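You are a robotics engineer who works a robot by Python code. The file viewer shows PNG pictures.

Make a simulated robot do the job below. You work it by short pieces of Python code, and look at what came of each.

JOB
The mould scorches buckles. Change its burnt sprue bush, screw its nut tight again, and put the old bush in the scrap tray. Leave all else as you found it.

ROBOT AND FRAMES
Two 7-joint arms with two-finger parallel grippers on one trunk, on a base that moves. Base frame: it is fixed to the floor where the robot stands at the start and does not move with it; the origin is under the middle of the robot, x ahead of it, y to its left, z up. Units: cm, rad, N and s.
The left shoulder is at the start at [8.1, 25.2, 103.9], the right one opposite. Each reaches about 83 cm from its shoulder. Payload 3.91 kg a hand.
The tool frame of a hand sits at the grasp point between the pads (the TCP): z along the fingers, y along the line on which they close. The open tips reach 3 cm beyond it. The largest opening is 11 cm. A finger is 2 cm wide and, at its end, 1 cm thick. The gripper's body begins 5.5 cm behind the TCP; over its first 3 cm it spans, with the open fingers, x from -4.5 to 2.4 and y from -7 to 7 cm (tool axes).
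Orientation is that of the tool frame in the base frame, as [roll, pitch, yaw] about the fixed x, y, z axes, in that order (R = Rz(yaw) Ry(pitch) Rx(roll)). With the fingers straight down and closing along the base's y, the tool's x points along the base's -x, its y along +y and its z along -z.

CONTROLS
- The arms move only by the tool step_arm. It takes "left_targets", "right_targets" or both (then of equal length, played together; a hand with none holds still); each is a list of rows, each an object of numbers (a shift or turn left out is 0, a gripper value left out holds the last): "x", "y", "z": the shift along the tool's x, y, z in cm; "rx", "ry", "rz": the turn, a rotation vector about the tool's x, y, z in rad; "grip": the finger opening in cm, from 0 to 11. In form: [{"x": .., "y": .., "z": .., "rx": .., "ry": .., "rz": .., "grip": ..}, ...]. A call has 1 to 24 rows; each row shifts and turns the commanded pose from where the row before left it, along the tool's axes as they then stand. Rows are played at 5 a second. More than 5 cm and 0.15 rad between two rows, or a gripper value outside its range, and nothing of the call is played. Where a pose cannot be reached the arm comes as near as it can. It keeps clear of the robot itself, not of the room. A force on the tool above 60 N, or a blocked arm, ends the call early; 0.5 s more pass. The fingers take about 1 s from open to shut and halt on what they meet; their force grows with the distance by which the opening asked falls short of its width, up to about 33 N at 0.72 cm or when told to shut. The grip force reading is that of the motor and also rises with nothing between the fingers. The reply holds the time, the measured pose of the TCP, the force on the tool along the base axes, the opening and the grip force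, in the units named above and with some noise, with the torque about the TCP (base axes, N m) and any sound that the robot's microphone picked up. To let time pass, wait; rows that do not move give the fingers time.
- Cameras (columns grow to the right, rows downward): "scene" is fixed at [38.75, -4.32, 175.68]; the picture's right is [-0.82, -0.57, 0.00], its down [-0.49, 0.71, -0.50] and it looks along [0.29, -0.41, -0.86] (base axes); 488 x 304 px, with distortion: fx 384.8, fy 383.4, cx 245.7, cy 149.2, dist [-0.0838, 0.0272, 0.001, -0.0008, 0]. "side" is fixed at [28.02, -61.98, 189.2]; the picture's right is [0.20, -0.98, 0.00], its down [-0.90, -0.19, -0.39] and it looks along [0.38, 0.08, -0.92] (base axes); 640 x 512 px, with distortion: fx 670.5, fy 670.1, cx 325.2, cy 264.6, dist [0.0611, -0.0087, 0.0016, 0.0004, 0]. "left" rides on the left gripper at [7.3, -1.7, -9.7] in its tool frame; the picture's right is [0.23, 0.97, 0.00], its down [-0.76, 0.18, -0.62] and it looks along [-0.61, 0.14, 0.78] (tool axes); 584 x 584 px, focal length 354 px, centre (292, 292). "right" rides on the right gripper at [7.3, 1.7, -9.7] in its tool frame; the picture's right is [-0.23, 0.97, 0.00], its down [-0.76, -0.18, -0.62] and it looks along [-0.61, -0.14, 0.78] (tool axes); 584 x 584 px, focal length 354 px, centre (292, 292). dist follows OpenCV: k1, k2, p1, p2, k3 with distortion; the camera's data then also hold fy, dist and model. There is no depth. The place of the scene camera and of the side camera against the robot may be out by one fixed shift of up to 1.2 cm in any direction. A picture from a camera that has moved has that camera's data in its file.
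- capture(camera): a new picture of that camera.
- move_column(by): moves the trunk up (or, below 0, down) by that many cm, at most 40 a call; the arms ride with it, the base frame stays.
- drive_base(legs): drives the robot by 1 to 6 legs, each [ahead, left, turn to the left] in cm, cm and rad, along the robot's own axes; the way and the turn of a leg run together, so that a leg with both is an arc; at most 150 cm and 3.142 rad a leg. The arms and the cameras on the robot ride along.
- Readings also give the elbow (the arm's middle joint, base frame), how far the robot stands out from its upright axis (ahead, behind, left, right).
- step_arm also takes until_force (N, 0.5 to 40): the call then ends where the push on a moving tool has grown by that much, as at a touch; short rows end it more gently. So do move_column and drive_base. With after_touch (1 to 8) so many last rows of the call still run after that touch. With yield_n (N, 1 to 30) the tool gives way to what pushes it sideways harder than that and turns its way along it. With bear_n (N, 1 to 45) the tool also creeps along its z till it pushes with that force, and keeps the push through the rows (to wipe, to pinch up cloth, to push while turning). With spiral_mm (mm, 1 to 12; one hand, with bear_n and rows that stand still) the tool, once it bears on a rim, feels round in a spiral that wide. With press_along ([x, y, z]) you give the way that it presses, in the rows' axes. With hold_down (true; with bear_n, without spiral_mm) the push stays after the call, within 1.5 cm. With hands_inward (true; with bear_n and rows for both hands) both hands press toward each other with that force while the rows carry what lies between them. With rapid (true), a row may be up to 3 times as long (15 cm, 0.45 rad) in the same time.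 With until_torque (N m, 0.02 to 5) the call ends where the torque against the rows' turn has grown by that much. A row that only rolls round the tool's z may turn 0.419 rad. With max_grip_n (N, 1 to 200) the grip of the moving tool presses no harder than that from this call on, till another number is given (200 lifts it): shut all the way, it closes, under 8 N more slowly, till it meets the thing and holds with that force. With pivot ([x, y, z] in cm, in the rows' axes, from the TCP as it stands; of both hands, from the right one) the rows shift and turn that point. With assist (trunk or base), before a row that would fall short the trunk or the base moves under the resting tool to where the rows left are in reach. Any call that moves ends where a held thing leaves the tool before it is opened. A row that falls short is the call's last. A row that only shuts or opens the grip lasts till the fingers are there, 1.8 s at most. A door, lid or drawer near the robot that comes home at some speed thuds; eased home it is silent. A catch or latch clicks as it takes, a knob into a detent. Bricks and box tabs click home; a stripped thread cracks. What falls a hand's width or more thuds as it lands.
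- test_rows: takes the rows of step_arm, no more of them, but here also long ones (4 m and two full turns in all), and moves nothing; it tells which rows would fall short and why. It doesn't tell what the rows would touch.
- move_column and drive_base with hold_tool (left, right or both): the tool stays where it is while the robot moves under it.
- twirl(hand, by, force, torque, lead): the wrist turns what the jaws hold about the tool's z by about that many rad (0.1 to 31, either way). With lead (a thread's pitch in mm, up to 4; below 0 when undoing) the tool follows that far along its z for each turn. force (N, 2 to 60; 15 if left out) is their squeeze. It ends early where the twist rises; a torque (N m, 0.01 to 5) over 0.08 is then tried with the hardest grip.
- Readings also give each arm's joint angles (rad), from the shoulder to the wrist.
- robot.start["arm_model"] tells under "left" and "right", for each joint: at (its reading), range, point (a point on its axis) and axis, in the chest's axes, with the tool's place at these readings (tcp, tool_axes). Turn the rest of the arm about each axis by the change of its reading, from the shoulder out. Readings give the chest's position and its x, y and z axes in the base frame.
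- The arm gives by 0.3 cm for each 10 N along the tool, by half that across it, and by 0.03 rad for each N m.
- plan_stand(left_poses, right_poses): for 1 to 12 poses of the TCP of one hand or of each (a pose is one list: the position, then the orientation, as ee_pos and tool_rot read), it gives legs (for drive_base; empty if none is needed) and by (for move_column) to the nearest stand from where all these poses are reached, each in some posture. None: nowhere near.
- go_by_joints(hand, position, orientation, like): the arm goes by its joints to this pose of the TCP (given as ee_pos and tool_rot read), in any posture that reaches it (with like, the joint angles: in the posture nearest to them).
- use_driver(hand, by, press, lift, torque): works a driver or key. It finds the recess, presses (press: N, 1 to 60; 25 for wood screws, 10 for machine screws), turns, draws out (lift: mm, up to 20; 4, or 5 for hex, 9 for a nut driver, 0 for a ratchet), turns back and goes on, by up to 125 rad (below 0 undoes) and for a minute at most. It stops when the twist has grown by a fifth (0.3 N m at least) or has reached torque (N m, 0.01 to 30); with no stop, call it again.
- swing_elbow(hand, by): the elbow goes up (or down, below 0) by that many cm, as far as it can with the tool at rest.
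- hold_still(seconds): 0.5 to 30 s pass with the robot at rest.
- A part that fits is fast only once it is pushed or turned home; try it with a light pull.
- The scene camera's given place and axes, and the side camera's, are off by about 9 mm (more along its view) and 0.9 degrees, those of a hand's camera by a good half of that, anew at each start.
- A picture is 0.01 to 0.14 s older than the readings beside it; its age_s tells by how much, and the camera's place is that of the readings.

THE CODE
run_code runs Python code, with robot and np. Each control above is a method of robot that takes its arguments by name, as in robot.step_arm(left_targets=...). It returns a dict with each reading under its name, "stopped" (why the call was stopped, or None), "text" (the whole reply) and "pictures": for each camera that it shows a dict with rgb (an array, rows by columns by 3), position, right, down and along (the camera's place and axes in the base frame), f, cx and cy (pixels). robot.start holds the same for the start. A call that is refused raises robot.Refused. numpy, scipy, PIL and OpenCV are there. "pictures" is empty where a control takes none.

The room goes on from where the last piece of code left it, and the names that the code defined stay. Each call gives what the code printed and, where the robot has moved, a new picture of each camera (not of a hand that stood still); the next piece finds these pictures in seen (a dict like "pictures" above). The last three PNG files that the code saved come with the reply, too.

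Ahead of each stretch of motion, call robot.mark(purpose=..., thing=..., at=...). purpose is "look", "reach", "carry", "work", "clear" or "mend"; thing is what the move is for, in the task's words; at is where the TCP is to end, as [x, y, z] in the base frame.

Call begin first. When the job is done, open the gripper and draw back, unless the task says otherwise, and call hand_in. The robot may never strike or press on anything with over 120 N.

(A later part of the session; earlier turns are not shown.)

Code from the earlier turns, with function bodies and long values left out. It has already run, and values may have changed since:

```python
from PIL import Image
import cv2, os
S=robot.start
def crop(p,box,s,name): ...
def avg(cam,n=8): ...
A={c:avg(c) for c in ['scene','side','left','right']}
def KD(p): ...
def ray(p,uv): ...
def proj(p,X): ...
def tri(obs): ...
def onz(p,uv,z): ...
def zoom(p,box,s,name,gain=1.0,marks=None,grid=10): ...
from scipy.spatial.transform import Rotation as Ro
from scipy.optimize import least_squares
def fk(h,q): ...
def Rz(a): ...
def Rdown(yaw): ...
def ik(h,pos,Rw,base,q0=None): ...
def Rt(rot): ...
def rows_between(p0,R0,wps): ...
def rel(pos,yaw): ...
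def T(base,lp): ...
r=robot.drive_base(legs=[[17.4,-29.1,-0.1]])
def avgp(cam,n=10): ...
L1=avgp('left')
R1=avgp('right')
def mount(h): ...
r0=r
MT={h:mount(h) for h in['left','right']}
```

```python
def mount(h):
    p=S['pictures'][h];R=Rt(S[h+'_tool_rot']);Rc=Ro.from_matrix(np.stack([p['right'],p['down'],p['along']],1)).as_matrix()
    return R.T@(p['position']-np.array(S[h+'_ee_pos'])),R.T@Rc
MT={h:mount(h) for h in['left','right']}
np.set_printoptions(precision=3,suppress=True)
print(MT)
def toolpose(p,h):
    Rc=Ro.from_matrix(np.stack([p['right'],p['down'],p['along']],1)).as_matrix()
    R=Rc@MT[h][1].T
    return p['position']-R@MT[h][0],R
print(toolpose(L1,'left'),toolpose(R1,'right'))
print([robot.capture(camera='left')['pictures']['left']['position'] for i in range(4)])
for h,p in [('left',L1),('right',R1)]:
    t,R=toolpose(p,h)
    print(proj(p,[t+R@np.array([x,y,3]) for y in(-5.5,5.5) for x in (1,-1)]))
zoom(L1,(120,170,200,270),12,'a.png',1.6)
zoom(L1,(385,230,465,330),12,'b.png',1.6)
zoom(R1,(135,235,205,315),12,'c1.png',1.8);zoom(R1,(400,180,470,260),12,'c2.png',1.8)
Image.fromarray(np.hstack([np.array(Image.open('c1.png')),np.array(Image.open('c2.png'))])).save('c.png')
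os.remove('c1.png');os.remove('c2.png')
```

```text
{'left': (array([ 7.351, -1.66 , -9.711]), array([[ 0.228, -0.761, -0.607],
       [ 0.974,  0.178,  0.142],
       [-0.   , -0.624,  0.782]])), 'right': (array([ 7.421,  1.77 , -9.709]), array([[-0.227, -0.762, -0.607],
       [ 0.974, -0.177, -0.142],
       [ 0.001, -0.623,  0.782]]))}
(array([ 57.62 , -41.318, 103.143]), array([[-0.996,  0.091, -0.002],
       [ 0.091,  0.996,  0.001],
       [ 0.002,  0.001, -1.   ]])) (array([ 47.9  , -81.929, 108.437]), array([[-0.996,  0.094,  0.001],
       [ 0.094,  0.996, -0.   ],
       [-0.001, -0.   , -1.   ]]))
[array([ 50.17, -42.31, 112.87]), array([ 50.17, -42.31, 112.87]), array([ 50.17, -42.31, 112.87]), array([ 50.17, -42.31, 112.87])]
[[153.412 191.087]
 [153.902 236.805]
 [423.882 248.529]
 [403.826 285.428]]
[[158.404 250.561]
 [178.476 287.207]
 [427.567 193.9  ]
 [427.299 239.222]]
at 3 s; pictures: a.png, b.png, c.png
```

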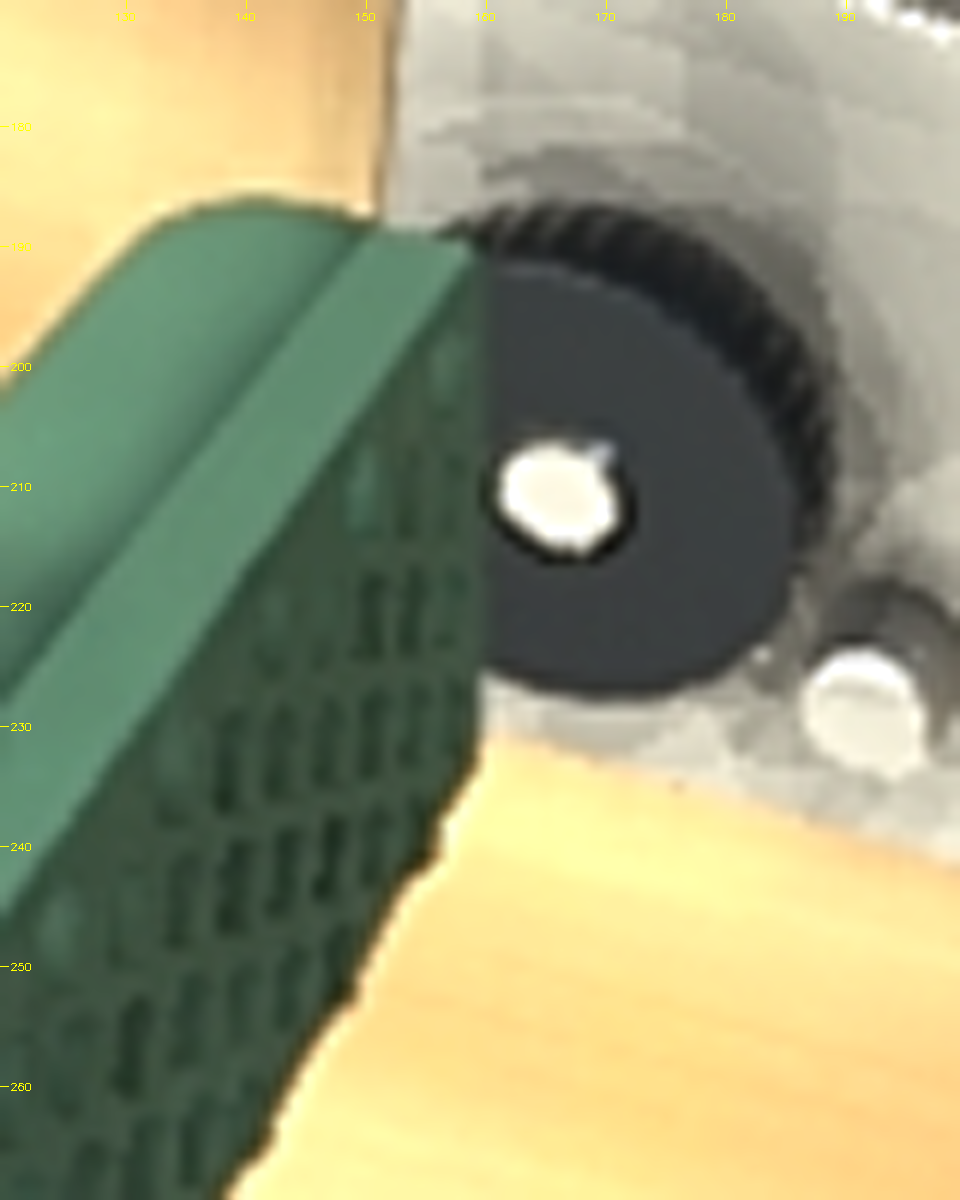

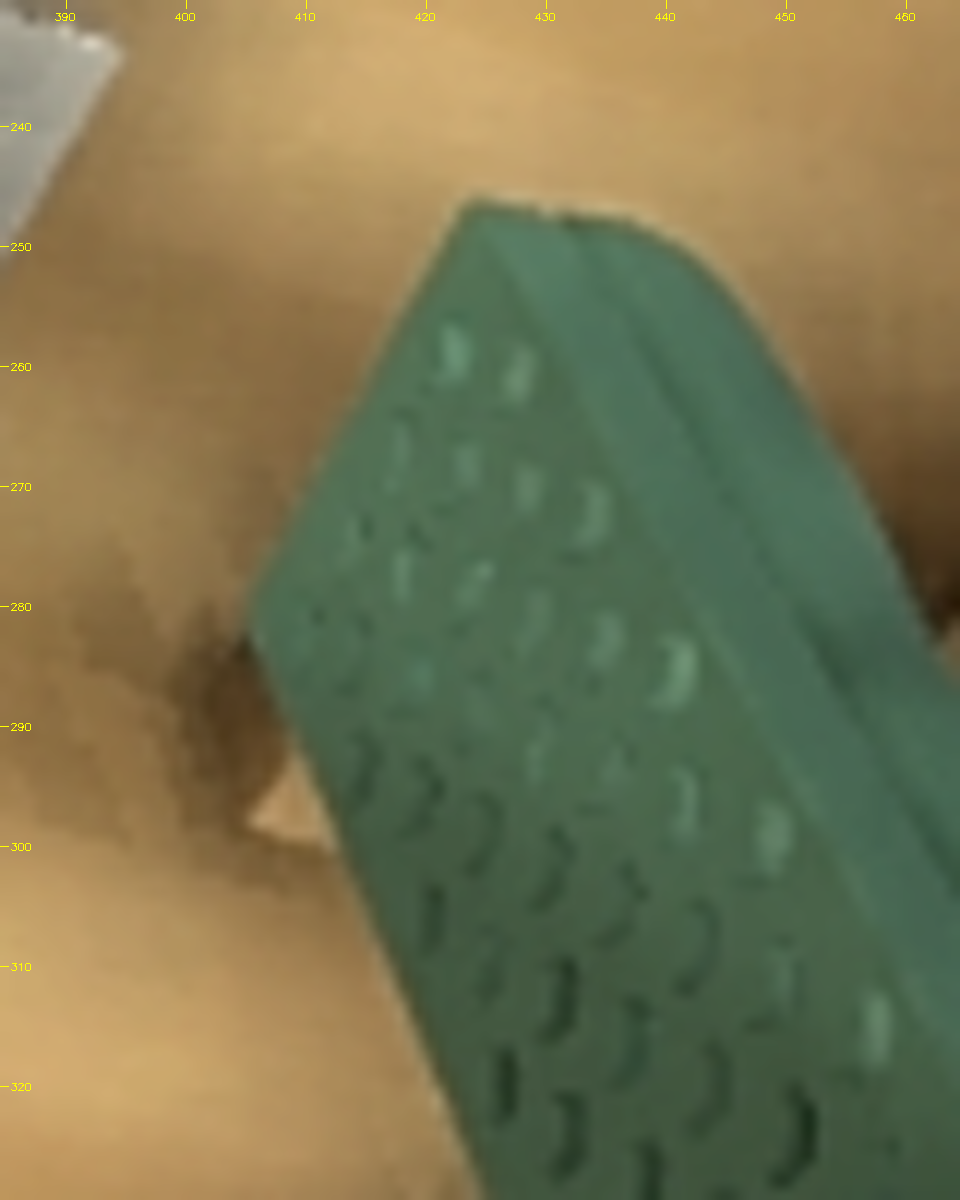

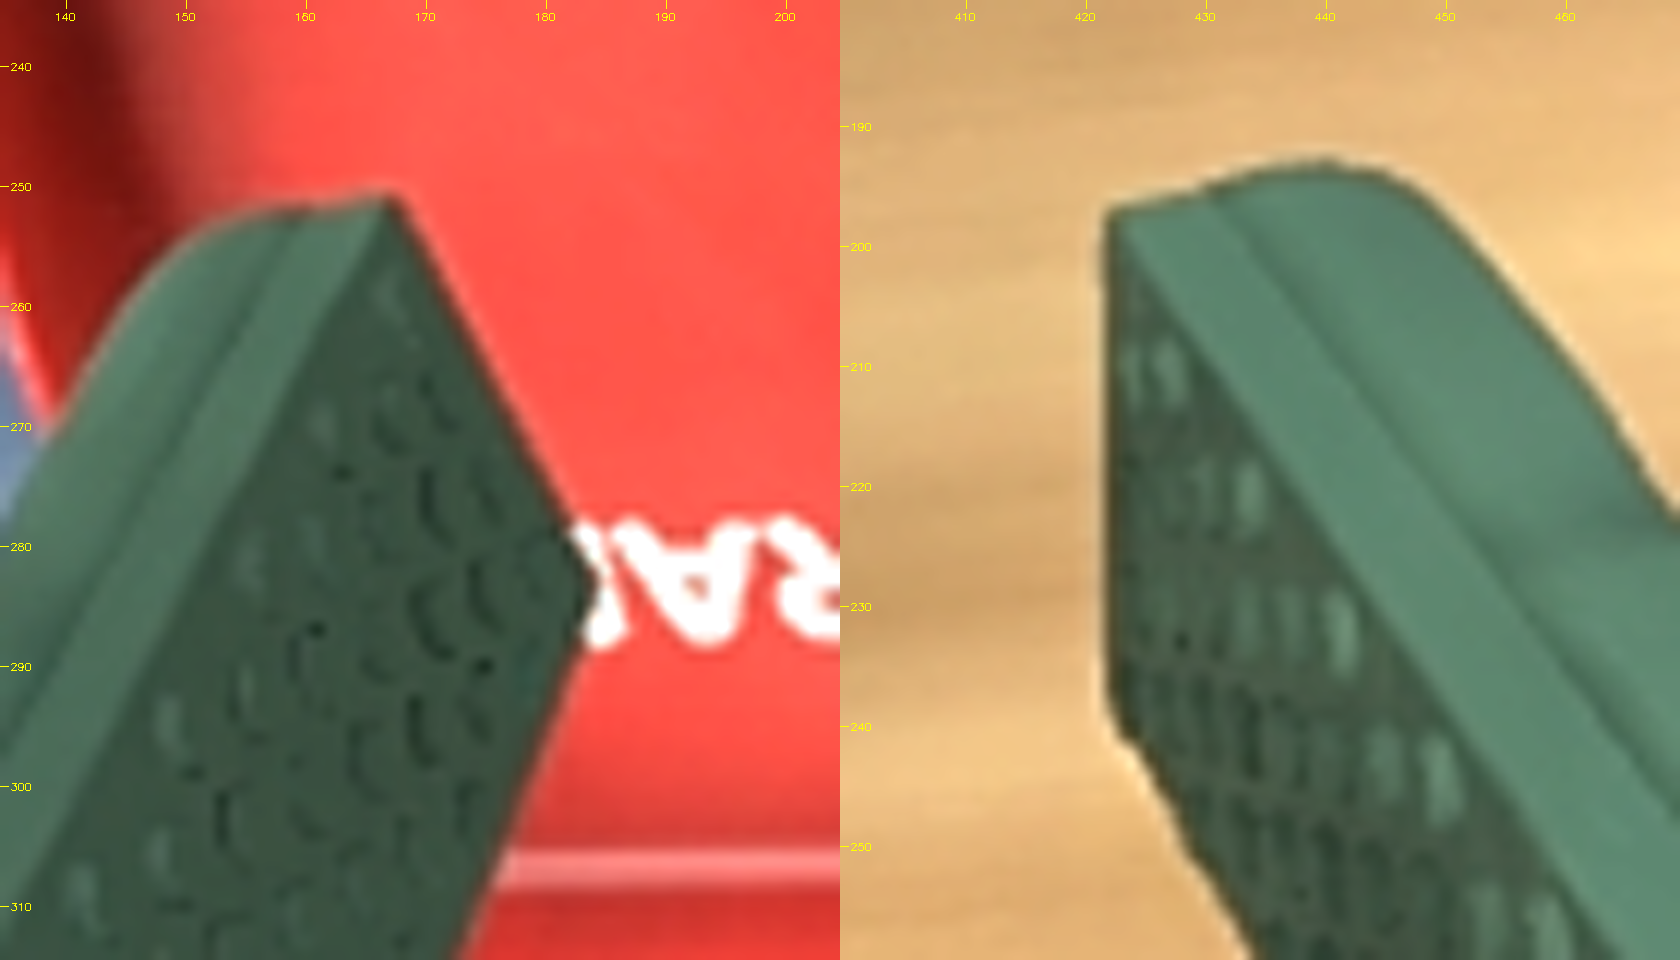

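```python
Mx=np.diag([1,-1,1.]);Mc=np.diag([-1,1,1.])
Rl=Ro.from_matrix([MT['left'][1],Mx@MT['right'][1]@Mc]).mean().as_matrix()
MT={'left':(np.array([7.3,-1.706,-9.7]),Rl),'right':(np.array([7.3,1.706,-9.7]),Mx@Rl@Mc)}
def blob(p,uv,rad,dark=True,ch=None):
    g=p['rgb'].astype(float).mean(2) if ch is None else p['rgb'][...,ch].astype(float)
    u,v=uv
    for it in range(4):
        yy,xx=np.mgrid[int(v-rad-2):int(v+rad+3),int(u-rad-2):int(u+rad+3)]
        m=np.hypot(xx-u,yy-v)<=rad;ring=m&(np.hypot(xx-u,yy-v)>rad-1.2)
        a=g[yy,xx]*(-1 if dark else 1);bg=np.median(a[ring]);pk=np.percentile(a[m],95)
        w=np.clip((a-bg)/(pk-bg)-.2,0,.6)*m
        u,v=(w*xx).sum()/w.sum(),(w*yy).sum()/w.sum()
    return (round(u,2),round(v,2))
VIEWS={'side':('side',A['side']),'scene':('scene',A['scene']),'L1':('left',L1),'R1':('right',R1)}
OBS=[] # view, point, uv, sigma
def add(v,n,uv,s=0.5): OBS.append((v,n,np.array(uv,float),s))
sd,sc=A['side'],A['scene']
add('side','nut',blob(sd,(257,281.6),7));add('scene','nut',blob(sc,(256.2,161.9),4.6));add('L1','nut',blob(L1,(254.8,237.3),14))
add('side','kL',blob(sd,(205.6,262.4),4.5,False));add('scene','kL',blob(sc,(230,185.6),3.2,False));add('L1','kL',blob(L1,(365.4,267.5),8,False))
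add('side','kR',blob(sd,(294.2,296.4),4.5,False));add('scene','kR',blob(sc,(273.7,146.7),3.2,False));add('L1','kR',(166.2,211.0))
add('side','pFL',(182.8,299.8),.7);add('side','pFR',(298.7,345.8),.7);add('side','pBR',(323.7,287.3),.7);add('side','pBL',(211.5,243.8),.7)
add('scene','pFL',(238.5,217.5),.7);add('scene','pFR',(294.8,164.5),.7);add('scene','pBL',(208.5,189),.7)
add('L1','pFR',(159.3,96.7),.7);add('L1','pFL',(411.5,183.5),.7)
add('side','new',(164.2,233.1));add('scene','new',(190.4,210.3))
for n,a,b,c in [('h1',(495.3,300.3),(305.2,71.6),(352.5,304.7)),('h2',(466,290),(294.7,80.4),(391.7,300.7)),('h3',(438,280),(283.6,89.4),(431.8,296.8))]:
    add('side',n,blob(sd,a,7));add('scene',n,blob(sc,b,4.5));add('R1',n,blob(R1,c,9.5),1.)
add('side','h4',blob(sd,(409,269),6));add('scene','h4',blob(sc,(272.2,98.8),4))
add('side','h5',blob(sd,(379,258),6));add('scene','h5',blob(sc,(259.4,109.2),4));add('L1','h5',blob(L1,(16,263),9),1.)
FING=[('left',11.0,[(160.0,189.5),(159.5,233.0),(423.3,246.0),(404.8,281.0)]),('right',10.97,[(167.3,250.3),(184.5,283.5),(421.5,197.0),(421.7,238.8)])]
SCR={'left':[(55,361),(185,378.5),(452.5,414.5),(546.5,428)],'right':[(61.5,420.5),(149,407),(396.5,372.5),(514,356)]}
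LEVEL=[('kL','kR'),('pFL','pFR'),('pFL','pBL'),('pFL','pBR'),('h1','h2'),('h2','h3'),('h3','h4'),('h4','h5')]
print(OBS)
CAMS=['side','scene','left','right']
def corr(p,e):
    q=dict(p);Rc=np.stack([p['right'],p['down'],p['along']],1);q['position']=p['position']+Rc@e[:3]
    Rc=Rc@Ro.from_rotvec(e[3:]).as_matrix();q['right'],q['down'],q['along']=Rc.T;return q
def toolcam(h): return dict(position=MT[h][0],right=MT[h][1][:,0],down=MT[h][1][:,1],along=MT[h][1][:,2],f=353.8,cx=292.,cy=292.)
PT={};EXTRA=[]
def BA(verbose=True):
    global E,PT,FG,VE
    names=sorted({o[1] for o in OBS});hv=[v for v in VIEWS if VIEWS[v][0] in('left','right')]
    X0=[]
    for n in names:
        ob=[(VIEWS[o[0]][1],o[2]) for o in OBS if o[1]==n]
        X0.append(PT[n] if n in PT else (tri(ob)[0] if len(ob)>1 else onz(*ob[0],86)))
    x0=np.r_[np.zeros(24),[1,3,0,0,0],np.zeros(6*len(hv)),np.ravel(X0)]
    def un(x):
        return {c:x[6*i:6*i+6] for i,c in enumerate(CAMS)},x[24:29],{v:x[29+6*i:35+6*i] for i,v in enumerate(hv)},dict(zip(names,x[29+6*len(hv):].reshape(-1,3)))
    def f(x):
        E,fg,ve,P=un(x);res=[]
        cv={v:corr(corr(p,ve[v]) if v in ve else p,E[c]) for v,(c,p) in VIEWS.items()}
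        for v,n,uv,s in OBS: res+=list((proj(cv[v],P[n])[0]-uv)/s)
        for h,op,uvs in FING:
            pp=proj(corr(toolcam(h),E[h]),[[xx*fg[0],yy*(op/2+fg[2]),fg[1]] for yy in(-1,1) for xx in(1,-1)])
            for a,b in zip(pp,uvs):
                if b is not None: res+=list((a+fg[3:5]-b)/.6)
        res+=[(fg[0]-1)/.1,(fg[1]-3)/.08,fg[2]/.12,fg[3]/.01,fg[4]/.01]
        for c in CAMS:
            sp,sr=(.3,.0055) if c in('left','right') else (.8,.0095)
            res+=list(E[c][:3]/sp)+list(E[c][3:]/sr)
        for v in hv: res+=list(ve[v][:3]/.04)+list(ve[v][3:]/.0012)
        for a,b in LEVEL: res.append((P[a][2]-P[b][2])/.03)
        for g in EXTRA: res+=list(g(P))
        return np.array(res)
    s=least_squares(f,x0,loss='soft_l1',f_scale=2);E,FG,VE,PT=un(s.x)
    cov=np.sqrt(np.diag(np.linalg.pinv(s.jac.T@s.jac)));SD=un(cov)[3]
    if verbose:
        print('cost',s.cost,'fg',FG)
        for c in CAMS: print(c,E[c][:3],np.degrees(E[c][3:]))
        for n in names: print(n,PT[n],SD[n])
        for i,o in enumerate(OBS):
            rr=s.fun[2*i:2*i+2]*o[3]
            if np.abs(rr).max()>1: print('  res',o[0],o[1],rr)
def CV(v):
    c,p=VIEWS[v];return corr(corr(p,VE[v]) if v in VE else p,E[c])
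BA()
```

```text
[('side', 'nut', array([256.86, 281.62]), 0.5), ('scene', 'nut', array([256.08, 162.  ]), 0.5), ('L1', 'nut', array([254.48, 237.27]), 0.5), ('side', 'kL', array([205.58, 262.36]), 0.5), ('scene', 'kL', array([229.84, 185.61]), 0.5), ('L1', 'kL', array([365.42, 267.89]), 0.5), ('side', 'kR', array([294.13, 296.44]), 0.5), ('scene', 'kR', array([273.63, 146.8 ]), 0.5), ('L1', 'kR', array([166.2, 211. ]), 0.5), ('side', 'pFL', array([182.8, 299.8]), 0.7), ('side', 'pFR', array([298.7, 345.8]), 0.7), ('side', 'pBR', array([323.7, 287.3]), 0.7), ('side', 'pBL', array([211.5, 243.8]), 0.7), ('scene', 'pFL', array([238.5, 217.5]), 0.7), ('scene', 'pFR', array([294.8, 164.5]), 0.7), ('scene', 'pBL', array([208.5, 189. ]), 0.7), ('L1', 'pFR', array([159.3,  96.7]), 0.7), ('L1', 'pFL', array([411.5, 183.5]), 0.7), ('side', 'new', array([164.2, 233.1]), 0.5), ('scene', 'new', array([190.4, 210.3]), 0.5), ('side', 'h1', array([495.04, 300.61]), 0.5), ('scene', 'h1', array([305.18,  71.94]), 0.5), ('R1', 'h1', array([352.28, 304.74]), 1.0), ('side', 'h2', array([465.81, 289.79]), 0.5), ('scene', 'h2', array([294.56,  80.62]), 0.5), ('R1', 'h2', array([391.47, 300.91]), 1.0), ('side', 'h3', array([437.31, 279.22]), 0.5), ('scene', 'h3', array([283.75,  89.54]), 0.5), ('R1', 'h3', array([431.68, 296.95]), 1.0), ('side', 'h4', array([408.97, 268.59]), 0.5), ('scene', 'h4', array([272.21,  98.88]), 0.5), ('side', 'h5', array([378.45, 257.32]), 0.5), ('scene', 'h5', array([259.4 , 109.13]), 0.5), ('L1', 'h5', array([ 15.25, 262.09]), 1.0)]
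cost 139.92053459727066 fg [ 0.939  3.02  -0.128 -0.    -0.   ]
side [-0.157  0.054 -0.099] [-0.379 -0.061  0.398]
scene [-0.8    0.603  0.065] [0.297 0.074 0.751]
left [-0.176  0.021  0.014] [-0.287  0.404 -0.07 ]
right [-0.019  0.045 -0.46 ] [ 0.311 -0.006 -0.195]
h1 [ 70.166 -81.452  84.424] [0.313 0.183 0.405]
h2 [ 71.113 -76.562  84.421] [0.306 0.162 0.404]
h3 [ 72.051 -71.695  84.419] [0.299 0.148 0.403]
h4 [ 73.023 -66.72   84.419] [0.293 0.144 0.403]
h5 [ 73.867 -61.502  84.422] [0.31  0.15  0.404]
kL [ 65.239 -34.292  89.938] [0.202 0.127 0.296]
kR [ 62.439 -49.477  89.942] [0.183 0.099 0.296]
new [ 70.75  -24.766  85.69 ] [0.271 0.193 0.462]
nut [ 63.537 -43.183  90.21 ] [0.218 0.086 0.351]
pBL [ 71.249 -32.603  83.604] [0.256 0.176 0.353]
pBR [ 67.16  -53.236  83.603] [0.252 0.151 0.353]
pFL [ 60.31  -30.545  83.603] [0.191 0.168 0.352]
pFR [ 56.599 -51.221  83.603] [0.172 0.124 0.352]
  res side pFR [-0.099 -1.216]
  res scene pFR [-1.56   0.271]
  res side h5 [0.702 1.105]
  res scene h5 [ 1.139 -0.153]
  res L1 h5 [50.435 13.473]
at 3 s; pictures: none, as the robot has not moved
```

```python
OBS=[o if not(o[0]=='L1' and o[1]=='h5') else ('L1','h4',o[2],1.) for o in OBS]
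add('L1','tFR',(154.5,158),.7);add('side','tFR',(296.3,319.3),1);add('L1','tFL',(394.8,234),.7);add('side','tFL',(191.5,278),1);add('L1','tBL',(364,286.5),.7);add('scene','tBL',(218.5,186),1)
add('scene','tFL',(235,200),1)
LEVEL+=[('tFR','tFL'),('tFL','tBL')]
BA()
def circ(c,r,n=40): return [np.array(c)+[r*np.cos(a),r*np.sin(a),0] for a in np.linspace(0,2*np.pi,n,endpoint=False)]
c=CV('L1');N=PT['nut']
for uv in [(229.3,236),(279.8,238),(254,214.3),(256,258.3)]:
    X=onz(c,uv,N[2]);print(X-N,np.linalg.norm(X-N))
for z in np.arange(88,90,.2):
    X=onz(c,(256,203.5),z);print(round(z,1),np.linalg.norm((X-N)[:2]))
zoom(L1,(215,190,295,270),12,'a.png',1.2,marks=np.r_[proj(c,circ(N,1.78)),proj(c,circ(N,.7))])
```

```text
cost 8.269745538844475 fg [ 0.938  3.015 -0.133 -0.    -0.   ]
side [0.238 0.314 0.134] [-0.19  -0.244  0.017]
scene [-0.33   0.101  0.601] [-0.007 -0.279  0.317]
left [-0.045  0.053  0.012] [-0.185 -0.041 -0.122]
right [ 0.022  0.038 -0.447] [ 0.288 -0.146 -0.214]
h1 [ 70.755 -81.541  83.776] [0.26  0.185 0.336]
h2 [ 71.676 -76.613  83.775] [0.256 0.166 0.335]
h3 [ 72.587 -71.708  83.774] [0.253 0.151 0.334]
h4 [ 73.485 -66.739  83.772] [0.247 0.144 0.333]
h5 [ 74.531 -61.323  83.772] [0.25  0.132 0.334]
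kL [ 65.308 -34.347  89.804] [0.197 0.117 0.29 ]
kR [ 62.517 -49.6    89.807] [0.178 0.089 0.29 ]
new [ 70.72  -24.78   85.593] [0.263 0.184 0.449]
nut [ 63.67  -43.261  89.977] [0.208 0.077 0.338]
pBL [ 71.285 -32.595  83.494] [0.25  0.168 0.345]
pBR [ 67.341 -53.263  83.494] [0.244 0.148 0.345]
pFL [ 60.351 -30.638  83.494] [0.184 0.154 0.344]
pFR [ 56.608 -51.369  83.494] [0.165 0.111 0.344]
tBL [ 68.231 -33.411  88.289] [0.253 0.149 0.337]
tFL [ 62.793 -32.417  88.29 ] [0.201 0.146 0.336]
tFR [ 59.427 -50.557  88.29 ] [0.175 0.112 0.337]
  res scene tBL [ 0.089 -1.059]
[ 0.144 -1.846  0.   ] 1.8511565736308164
[-0.209  1.858  0.   ] 1.8693165905030733
[-1.851 -0.171  0.   ] 1.8591669499317338
[1.822 0.252 0.   ] 1.8390095688717976
88.0 1.7653322589116658
88.2 1.8578593712170928
88.4 1.950551040552588
88.6 2.0433848732187077
88.8 2.136342336357623
89.0 2.229407965322961
89.2 2.322568757495376
89.4 2.415813703591077
89.6 2.509133421589983
89.8 2.6025198681158828
at 3 s; pictures: a.png
```

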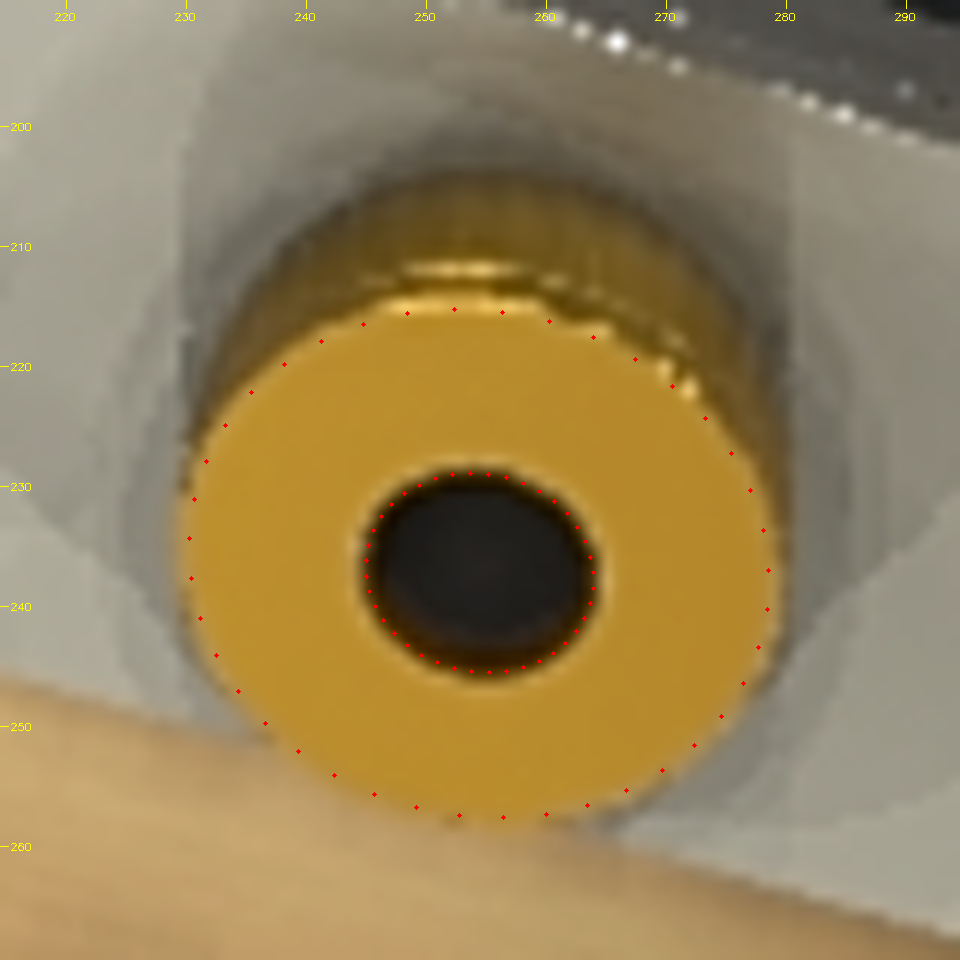

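```python
from scipy.interpolate import PchipInterpolator
from scipy.spatial.transform import Slerp
def now(h):
    return toolpose(robot.capture(camera=h)['pictures'][h],h)
def path(p0,R0,pts,R1=None,g0=None,g1=None,step=3.0,n=None,gspan=(0,1),rspan=(0,1),rnd=2):
    P=np.array([p0]+list(pts),float)
    for _ in range(rnd):   # round the corners
        if len(P)>2:
            Q=[P[0]]
            for i in range(1,len(P)-1):
                a,b=P[i-1]-P[i],P[i+1]-P[i];la,lb=np.linalg.norm(a),np.linalg.norm(b)
                Q+=[P[i]+a/la*min(.3*la,3),P[i]+b/lb*min(.3*lb,3)]
            P=np.array(Q+[P[-1]])
    s=np.r_[0,np.cumsum(np.linalg.norm(np.diff(P,axis=0),axis=1))];L=s[-1]
    R1=R0 if R1 is None else R1;rv=Ro.from_matrix(R0.T@R1).as_rotvec()
    if n is None: n=int(max(3,np.ceil(L/step*1.25),np.ceil(np.linalg.norm(rv)/(rspan[1]-rspan[0])/.13*1.3)))
    t=np.arange(1,n+1)/n;a=.2
    u=np.where(t<a,t*t/(2*a),np.where(t>1-a,(1-a)-(1-t)**2/(2*a),t-a/2))/(1-a)
    W=[]
    for ui in u:
        fr=lambda sp:np.clip((ui-sp[0])/(sp[1]-sp[0]),0,1)
        W.append((np.array([np.interp(ui*L,s,P[:,k]) for k in range(3)]),R0@Ro.from_rotvec(rv*fr(rspan)).as_matrix(),None if g1 is None else g0+(g1-g0)*fr(gspan)))
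    return rows_between(p0,R0,W)
def brief(r,h):
    print('stopped:',r['stopped']);print('\n'.join(l for l in r['text'].split('\n') if not l.startswith(('left_' if h=='right' else 'right_','chest axes','stands','trunk'))))
p,R=now('left');N=PT['nut']
tgt=[N[0],N[1],94.6]
rows=path(p,R,[[N[0]-.3,N[1]+.1,98],tgt],Rdown(-0.091),11,5.4,step=2.2)
print(len(rows),robot.test_rows(left_targets=rows)['text'])
robot.mark(purpose="reach",thing="nut",at=tgt)
r=robot.step_arm(left_targets=rows);brief(r,'left')
L2=avgp('left');print(toolpose(L2,'left'))
VIEWS['L2']=('left',L2)
zoom(L2,(200,150,380,330),6,'a.png',1.2,marks=proj(CV('L2'),circ(N,1.85)))
```

```text
7 every row is in reach
stopped: None
time_s: 5.2
left_ee_pos: [63.83, -43.38, 94.72]
left_tool_rot: [3.141, -0.003, 3.05]
left_force: [-1.2, -1.0, 0.1]
left_moment: [0.02, 0.01, 0.01]
left_opening: 5.38
left_grasp_force: 0.1
left_joint angles: [2.306, -0.049, -1.457, 1.333, -1.447, 1.709, -1.74]
left_elbow: [58.63, -12.95, 109.34]
left joints allow a turn about the tool's z of: [1.222, -5.061]
robot x, y, heading: [16.35, -29.76, -0.091]
chest position: [22.67, -30.7, 104.91]
(array([ 63.887, -43.336,  94.704]), array([[-0.996,  0.093, -0.002],
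       [ 0.093,  0.996, -0.   ],
       [ 0.002, -0.001, -1.   ]]))
at 5 s; pictures: scene, left, side, a.png
```

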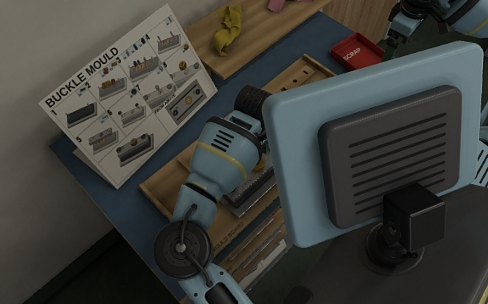

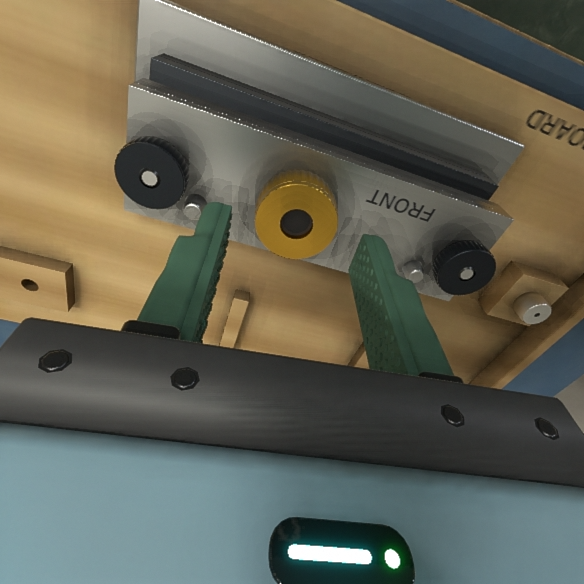

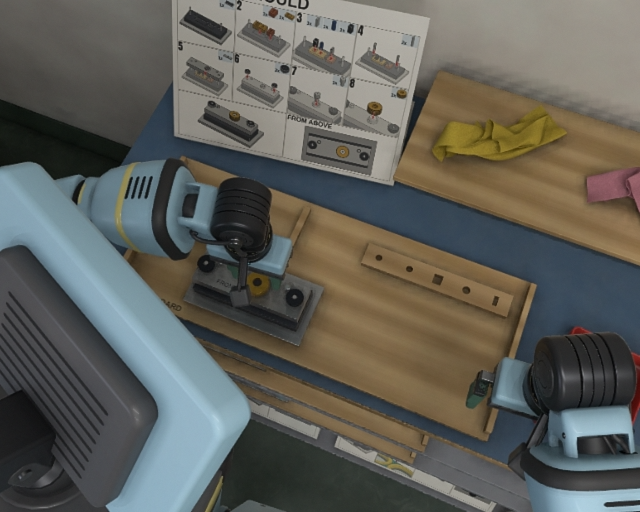

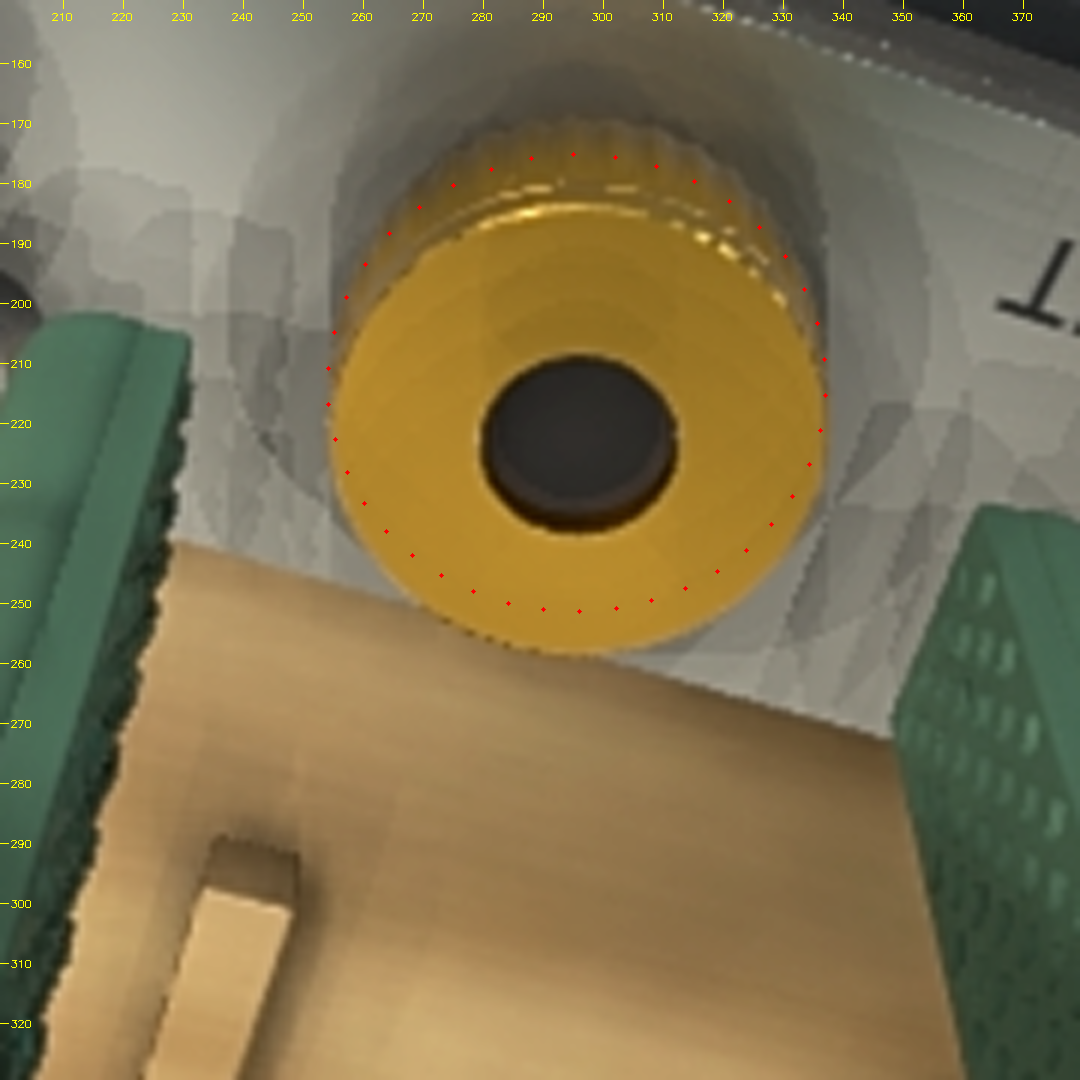

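```python
zoom(L2,(100,40,260,240),6,'a.png',1.2)
zoom(L2,(390,120,584,340),6,'b.png',1.2)
def fkw(r,h):
    p,R,_=fk(h,r[h+'_joint angles']);CR=np.array(r['chest axes']).T
    return np.array(r['chest position'])+CR@p
print('FK L1',fkw(r0,'left'),r0['left_ee_pos'],toolpose(L1,'left')[0])
print('FK L2',fkw(r,'left'),r['left_ee_pos'],toolpose(L2,'left')[0])
print('FK R1',fkw(r0,'right'),fkw(r,'right'),r0['right_ee_pos'],r['right_ee_pos'],toolpose(R1,'right')[0],now('right')[0])
print(toolpose(seen['left'],'left')[0] if 'left' in seen else None)
```

```text
FK L1 [ 58.044 -41.343 103.11 ] [57.87, -41.28, 103.19] [ 57.576 -41.265 103.157]
FK L2 [ 64.077 -43.443  94.598] [63.83, -43.38, 94.72] [ 63.887 -43.336  94.704]
FK R1 [ 47.868 -81.954 108.436] [ 47.887 -81.94  108.457] [47.77, -81.84, 108.44] [47.77, -81.83, 108.46] [ 47.783 -81.852 108.443] [ 47.785 -81.842 108.465]
[ 63.887 -43.336  94.704]
at 5 s; pictures: a.png, b.png
```

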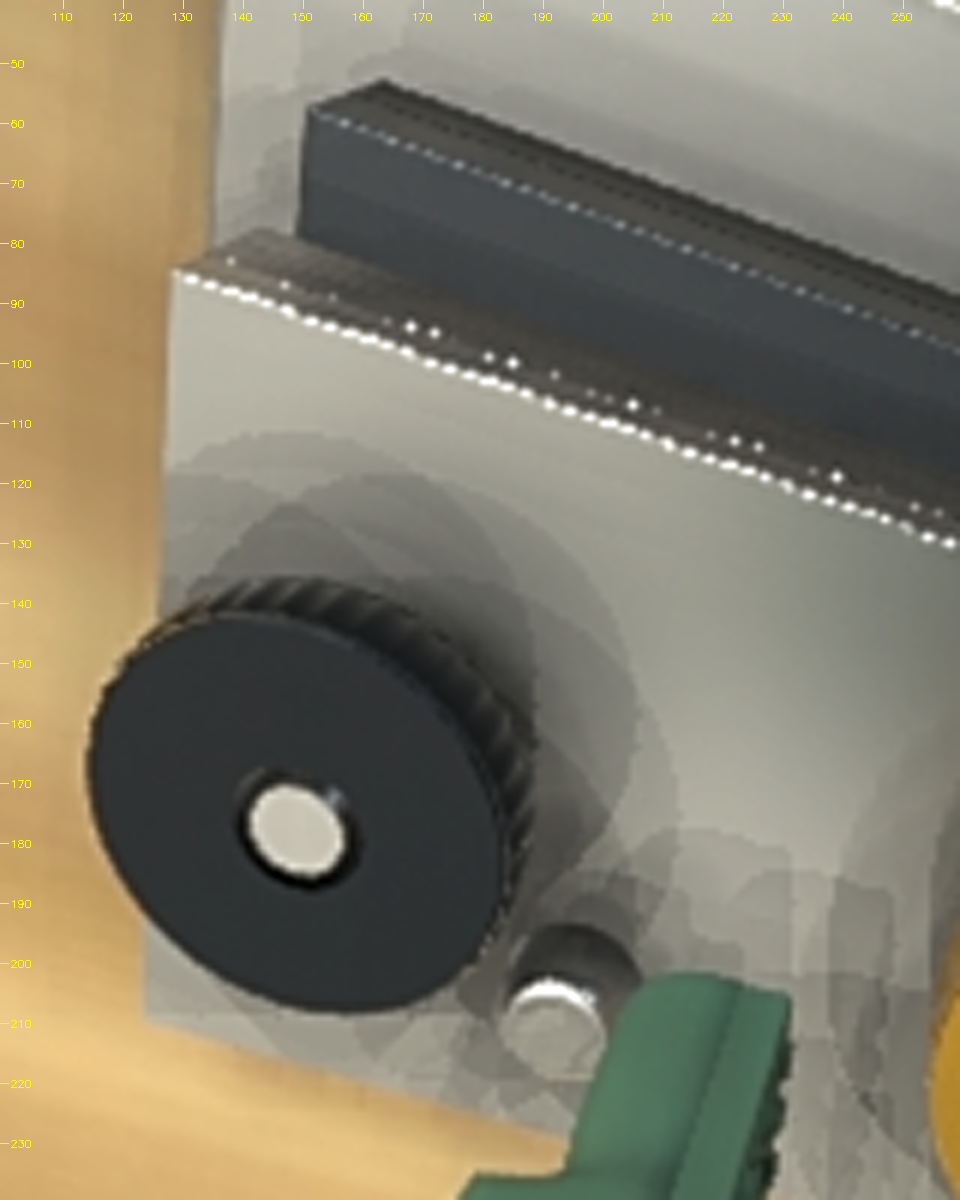

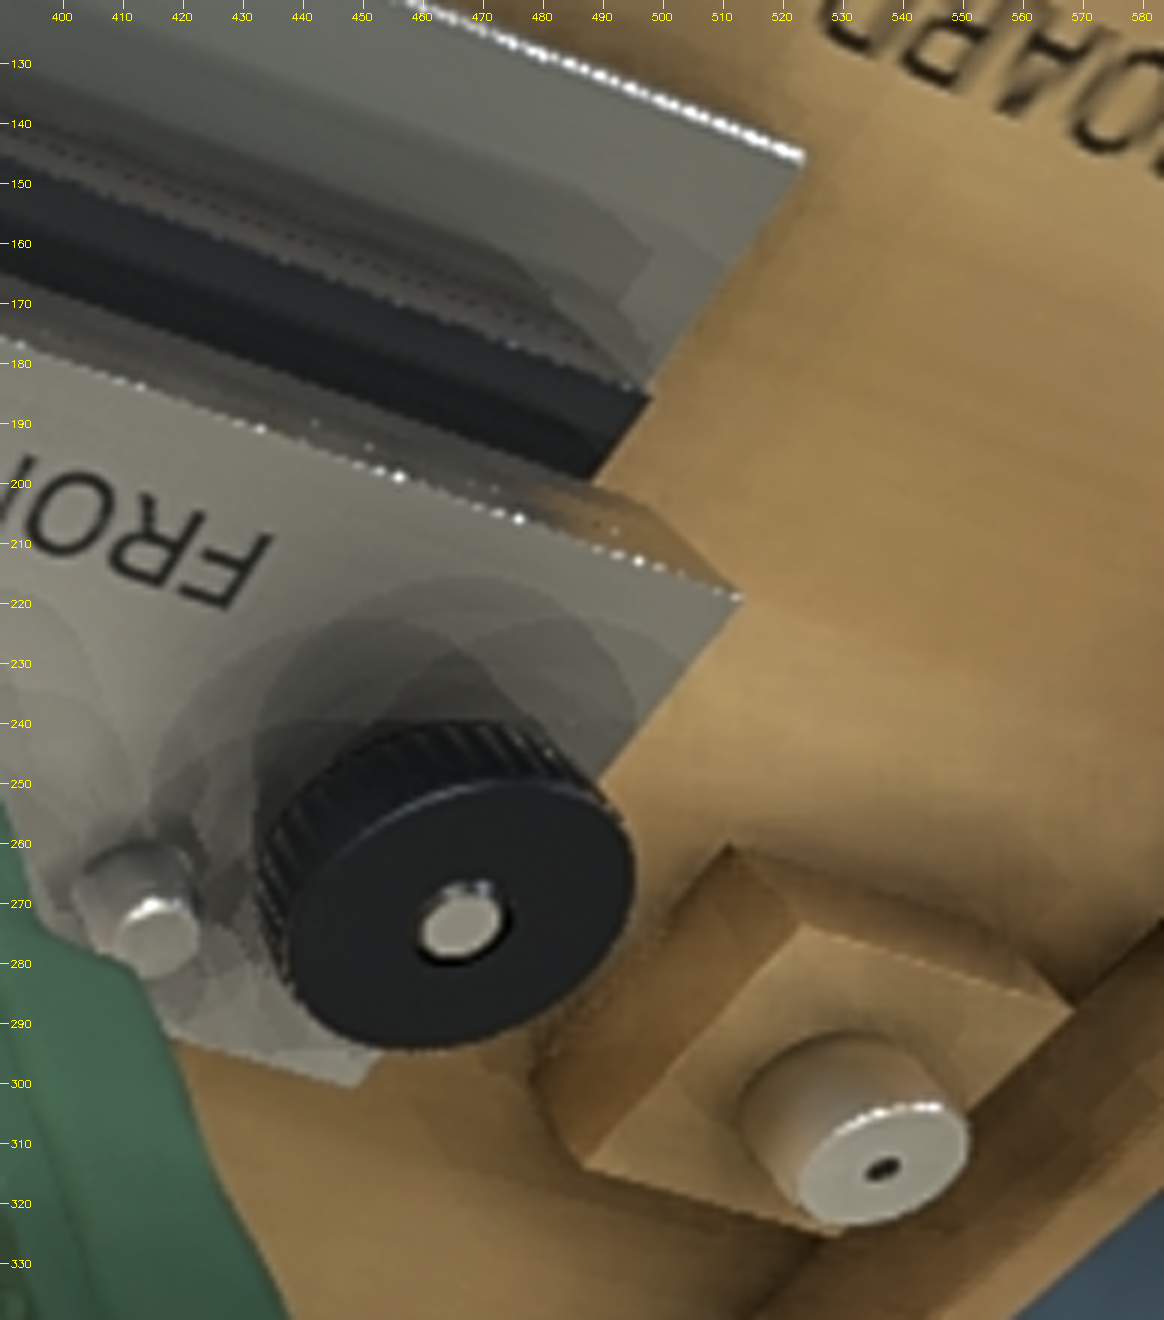

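```python
add('L2','nut',blob(L2,(296,223.3),21),.4)
add('L2','kR',blob(L2,(149,178),10,False),.4);add('L2','kL',(466.3,273.6),.4)
add('L2','tFR',(128,84.5),.7);add('L2','tFL',(513.8,219),.7);add('L2','tBL',(448.7,300.7),.7);add('L2','pFL',(524,145.5),.7)
add('L2','new',(536.6,314.2),.4);add('L2','h5',blob(L2,(30,285),11),1.)
add('L2','pinR',(191.7,211),.6);add('L1','pinR',(191.6,229.2),.6);add('L2','pinL',(416,276),.6);add('L1','pinL',(336,269.2),.6)
add('L2','tBR',(123.5,209),.8);LEVEL+=[('tBR','tFR'),('pinL','pinR')]
FING.append(('left',5.38,[(231.3,205.5),None,(362.8,233.7),(348,269.5)]))
VSIG={'L1':.15}
import inspect
def BA(verbose=True):
    global E,PT,FG,VE
    names=sorted({o[1] for o in OBS});hv=[v for v in VIEWS if VIEWS[v][0] in('left','right')]
    X0=[]
    for n in names:
        ob=[(VIEWS[o[0]][1],o[2]) for o in OBS if o[1]==n]
        X0.append(PT[n] if n in PT else (tri(ob)[0] if len(ob)>1 else onz(*ob[0],88)))
    x0=np.r_[np.zeros(24),[1,3,0,0,0],np.zeros(6*len(hv)),np.ravel(X0)]
    def un(x):
        return {c:x[6*i:6*i+6] for i,c in enumerate(CAMS)},x[24:29],{v:x[29+6*i:35+6*i] for i,v in enumerate(hv)},dict(zip(names,x[29+6*len(hv):].reshape(-1,3)))
    byv={v:[o for o in OBS if o[0]==v] for v in VIEWS};order=[o for v in VIEWS for o in byv[v]]
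    def f(x):
        E,fg,ve,P=un(x);res=[]
        for v,(c,p) in VIEWS.items():
            if not byv[v]: continue
            cv=corr(corr(p,ve[v]) if v in ve else p,E[c])
            pp=proj(cv,[P[o[1]] for o in byv[v]])
            for a,o in zip(pp,byv[v]): res+=list((a-o[2])/o[3])
        for h,op,uvs in FING:
            pp=proj(corr(toolcam(h),E[h]),[[xx*fg[0],yy*(op/2+fg[2]),fg[1]] for yy in(-1,1) for xx in(1,-1)])
            for a,b in zip(pp,uvs):
                if b is not None: res+=list((a+fg[3:5]-b)/.6)
        res+=[(fg[0]-1)/.1,(fg[1]-3)/.05,fg[2]/.12,fg[3]/.01,fg[4]/.01]
        for c in CAMS:
            sp,sr=(.3,.0055) if c in('left','right') else (.8,.0095)
            res+=list(E[c][:3]/sp)+list(E[c][3:]/sr)
        for v in hv: res+=list(ve[v][:3]/VSIG.get(v,.05))+list(ve[v][3:]/.002)
        for a,b in LEVEL: res.append((P[a][2]-P[b][2])/.03)
        for g in EXTRA: res+=list(g(P))
        return np.array(res)
    s=least_squares(f,x0,loss='soft_l1',f_scale=2);E,FG,VE,PT=un(s.x)
    cov=np.sqrt(np.diag(np.linalg.pinv(s.jac.T@s.jac)));SD=un(cov)[3]
    if verbose:
        print('cost',s.cost,'fg',FG)
        for c in CAMS: print(c,E[c][:3],np.degrees(E[c][3:]))
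        for v in hv: print(v,np.stack([VIEWS[v][1][k] for k in('right','down','along')],1)@VE[v][:3],np.degrees(VE[v][3:]))
        for n in names: print(n,PT[n],SD[n])
        for i,o in enumerate(order):
            rr=s.fun[2*i:2*i+2]*o[3]
            if np.abs(rr).max()>1: print('  res',o[0],o[1],rr)
BA()
c=CV('L2');N=PT['nut']
for uv in [(254.5,221),(337.3,223),(296,183.7),(296,258.5)]:
    X=onz(c,uv,N[2]);print(X-N,np.linalg.norm(X-N))
```

```text
cost 15.563647843922094 fg [ 0.969  3.022  0.079  0.    -0.   ]
side [ 0.17   0.112 -0.132] [-0.201 -0.23   0.106]
scene [-0.356 -0.132  0.373] [ 0.019 -0.239  0.402]
left [-0.072  0.099 -0.537] [-0.276  0.026 -0.076]
right [ 0.002  0.047 -1.044] [ 0.027 -0.077 -0.162]
L1 [0.246 0.033 0.119] [-0.073 -0.021  0.001]
R1 [-0.001 -0.003 -0.001] [ 0.002 -0.012 -0.002]
L2 [-0.022  0.001 -0.008] [ 0.038  0.029 -0.028]
h1 [ 70.625 -81.433  84.405] [0.191 0.177 0.225]
h2 [ 71.55  -76.517  84.405] [0.185 0.159 0.223]
h3 [ 72.464 -71.623  84.405] [0.181 0.145 0.222]
h4 [ 73.394 -66.678  84.404] [0.17  0.13  0.221]
h5 [ 74.416 -61.287  84.405] [0.168 0.118 0.22 ]
kL [ 65.278 -34.371  90.466] [0.113 0.099 0.17 ]
kR [ 62.459 -49.579  90.469] [0.097 0.069 0.171]
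new [ 70.669 -24.825  86.175] [0.151 0.157 0.209]
nut [ 63.605 -43.253  90.662] [0.137 0.06  0.243]
pBL [ 71.243 -32.63   84.115] [0.18  0.15  0.221]
pBR [ 67.277 -53.229  84.115] [0.18  0.14  0.222]
pFL [ 60.375 -30.645  84.115] [0.109 0.13  0.22 ]
pFR [ 56.597 -51.34   84.116] [0.102 0.094 0.221]
pinL [ 66.164 -36.496  89.851] [0.182 0.13  0.27 ]
pinR [ 64.049 -48.026  89.851] [0.155 0.083 0.271]
tBL [ 68.262 -33.43   88.904] [0.148 0.12  0.192]
tBR [ 64.894 -51.543  88.906] [0.127 0.1   0.194]
tFL [ 62.778 -32.42   88.906] [0.11  0.121 0.191]
tFR [ 59.411 -50.539  88.906] [0.09  0.082 0.192]
  res scene tBL [-0.172 -1.159]
[ 0.126 -1.84   0.   ] 1.8447685332167676
[-0.285  1.822  0.   ] 1.8440281413938833
[-1.814 -0.262  0.   ] 1.8331789394124982
[1.834 0.272 0.   ] 1.8536205170546571
at 5 s; pictures: none, as the robot has not moved
```

```python
p=np.array([63.86,-43.35,94.70]);R=toolpose(L2,'left')[1]
tgt=[N[0],N[1],92.3]
rows=rows_between(p,R,[([N[0]+.08,N[1]-.03,94.0],R,5.2),([N[0],N[1],93.2],R,5.0),([N[0],N[1],92.6],R,4.8),(tgt,R,4.6)])
robot.mark(purpose="reach",thing="nut",at=tgt)
r=robot.step_arm(left_targets=rows,until_force=6);brief(r,'left')
L3=avgp('left');print(toolpose(L3,'left'))
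VIEWS['L3']=('left',L3)
zoom(L3,(200,150,380,330),6,'a.png',1.2,marks=proj(corr(L3,E['left']),circ(N,1.85)))
if r['stopped'] is None:
    r=robot.step_arm(left_targets=[{'grip':0},{},{},{}],max_grip_n=20);brief(r,'left')
    L4=avgp('left');print(toolpose(L4,'left'))
    zoom(L4,(200,150,380,330),6,'b.png',1.2,marks=proj(corr(L4,E['left']),circ(N,1.85)))
```

```text
stopped: None
time_s: 6.8
left_ee_pos: [63.79, -43.2, 92.12]
left_tool_rot: [3.141, -0.003, 3.05]
left_force: [0.1, 0.0, -0.4]
left_moment: [0.01, -0.02, 0.02]
left_opening: 4.58
left_grasp_force: 0.0
left_joint angles: [2.267, -0.037, -1.484, 1.367, -1.477, 1.674, -1.728]
left_elbow: [58.87, -12.83, 107.53]
left joints allow a turn about the tool's z of: [1.222, -4.712]
robot x, y, heading: [16.35, -29.76, -0.091]
chest position: [22.67, -30.69, 104.91]
(array([ 63.67 , -43.183,  92.209]), array([[-0.996,  0.093, -0.003],
       [ 0.093,  0.996, -0.   ],
       [ 0.003, -0.   , -1.   ]]))
stopped: None
time_s: 8.3
left_ee_pos: [63.82, -43.31, 92.13]
left_tool_rot: [-3.14, -0.001, 3.05]
left_force: [1.8, -2.9, 0.3]
left_mean force: [1.1, -1.95, 0.0]
left_moment: [0.05, -0.01, 0.01]
left_opening: 3.64
left_grasp_force: 19.4
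left_joint angles: [2.267, -0.037, -1.484, 1.367, -1.477, 1.672, -1.726]
left_elbow: [58.57, -12.89, 108.03]
left joints allow a turn about the tool's z of: [1.222, -4.712]
robot x, y, heading: [16.35, -29.76, -0.091]
chest position: [22.69, -30.72, 104.91]
(array([ 63.665, -43.305,  92.145]), array([[-0.996,  0.091, -0.003],
       [ 0.091,  0.996, -0.002],
       [ 0.003, -0.002, -1.   ]]))
at 8 s; pictures: scene, left, side, a.png, b.png
```

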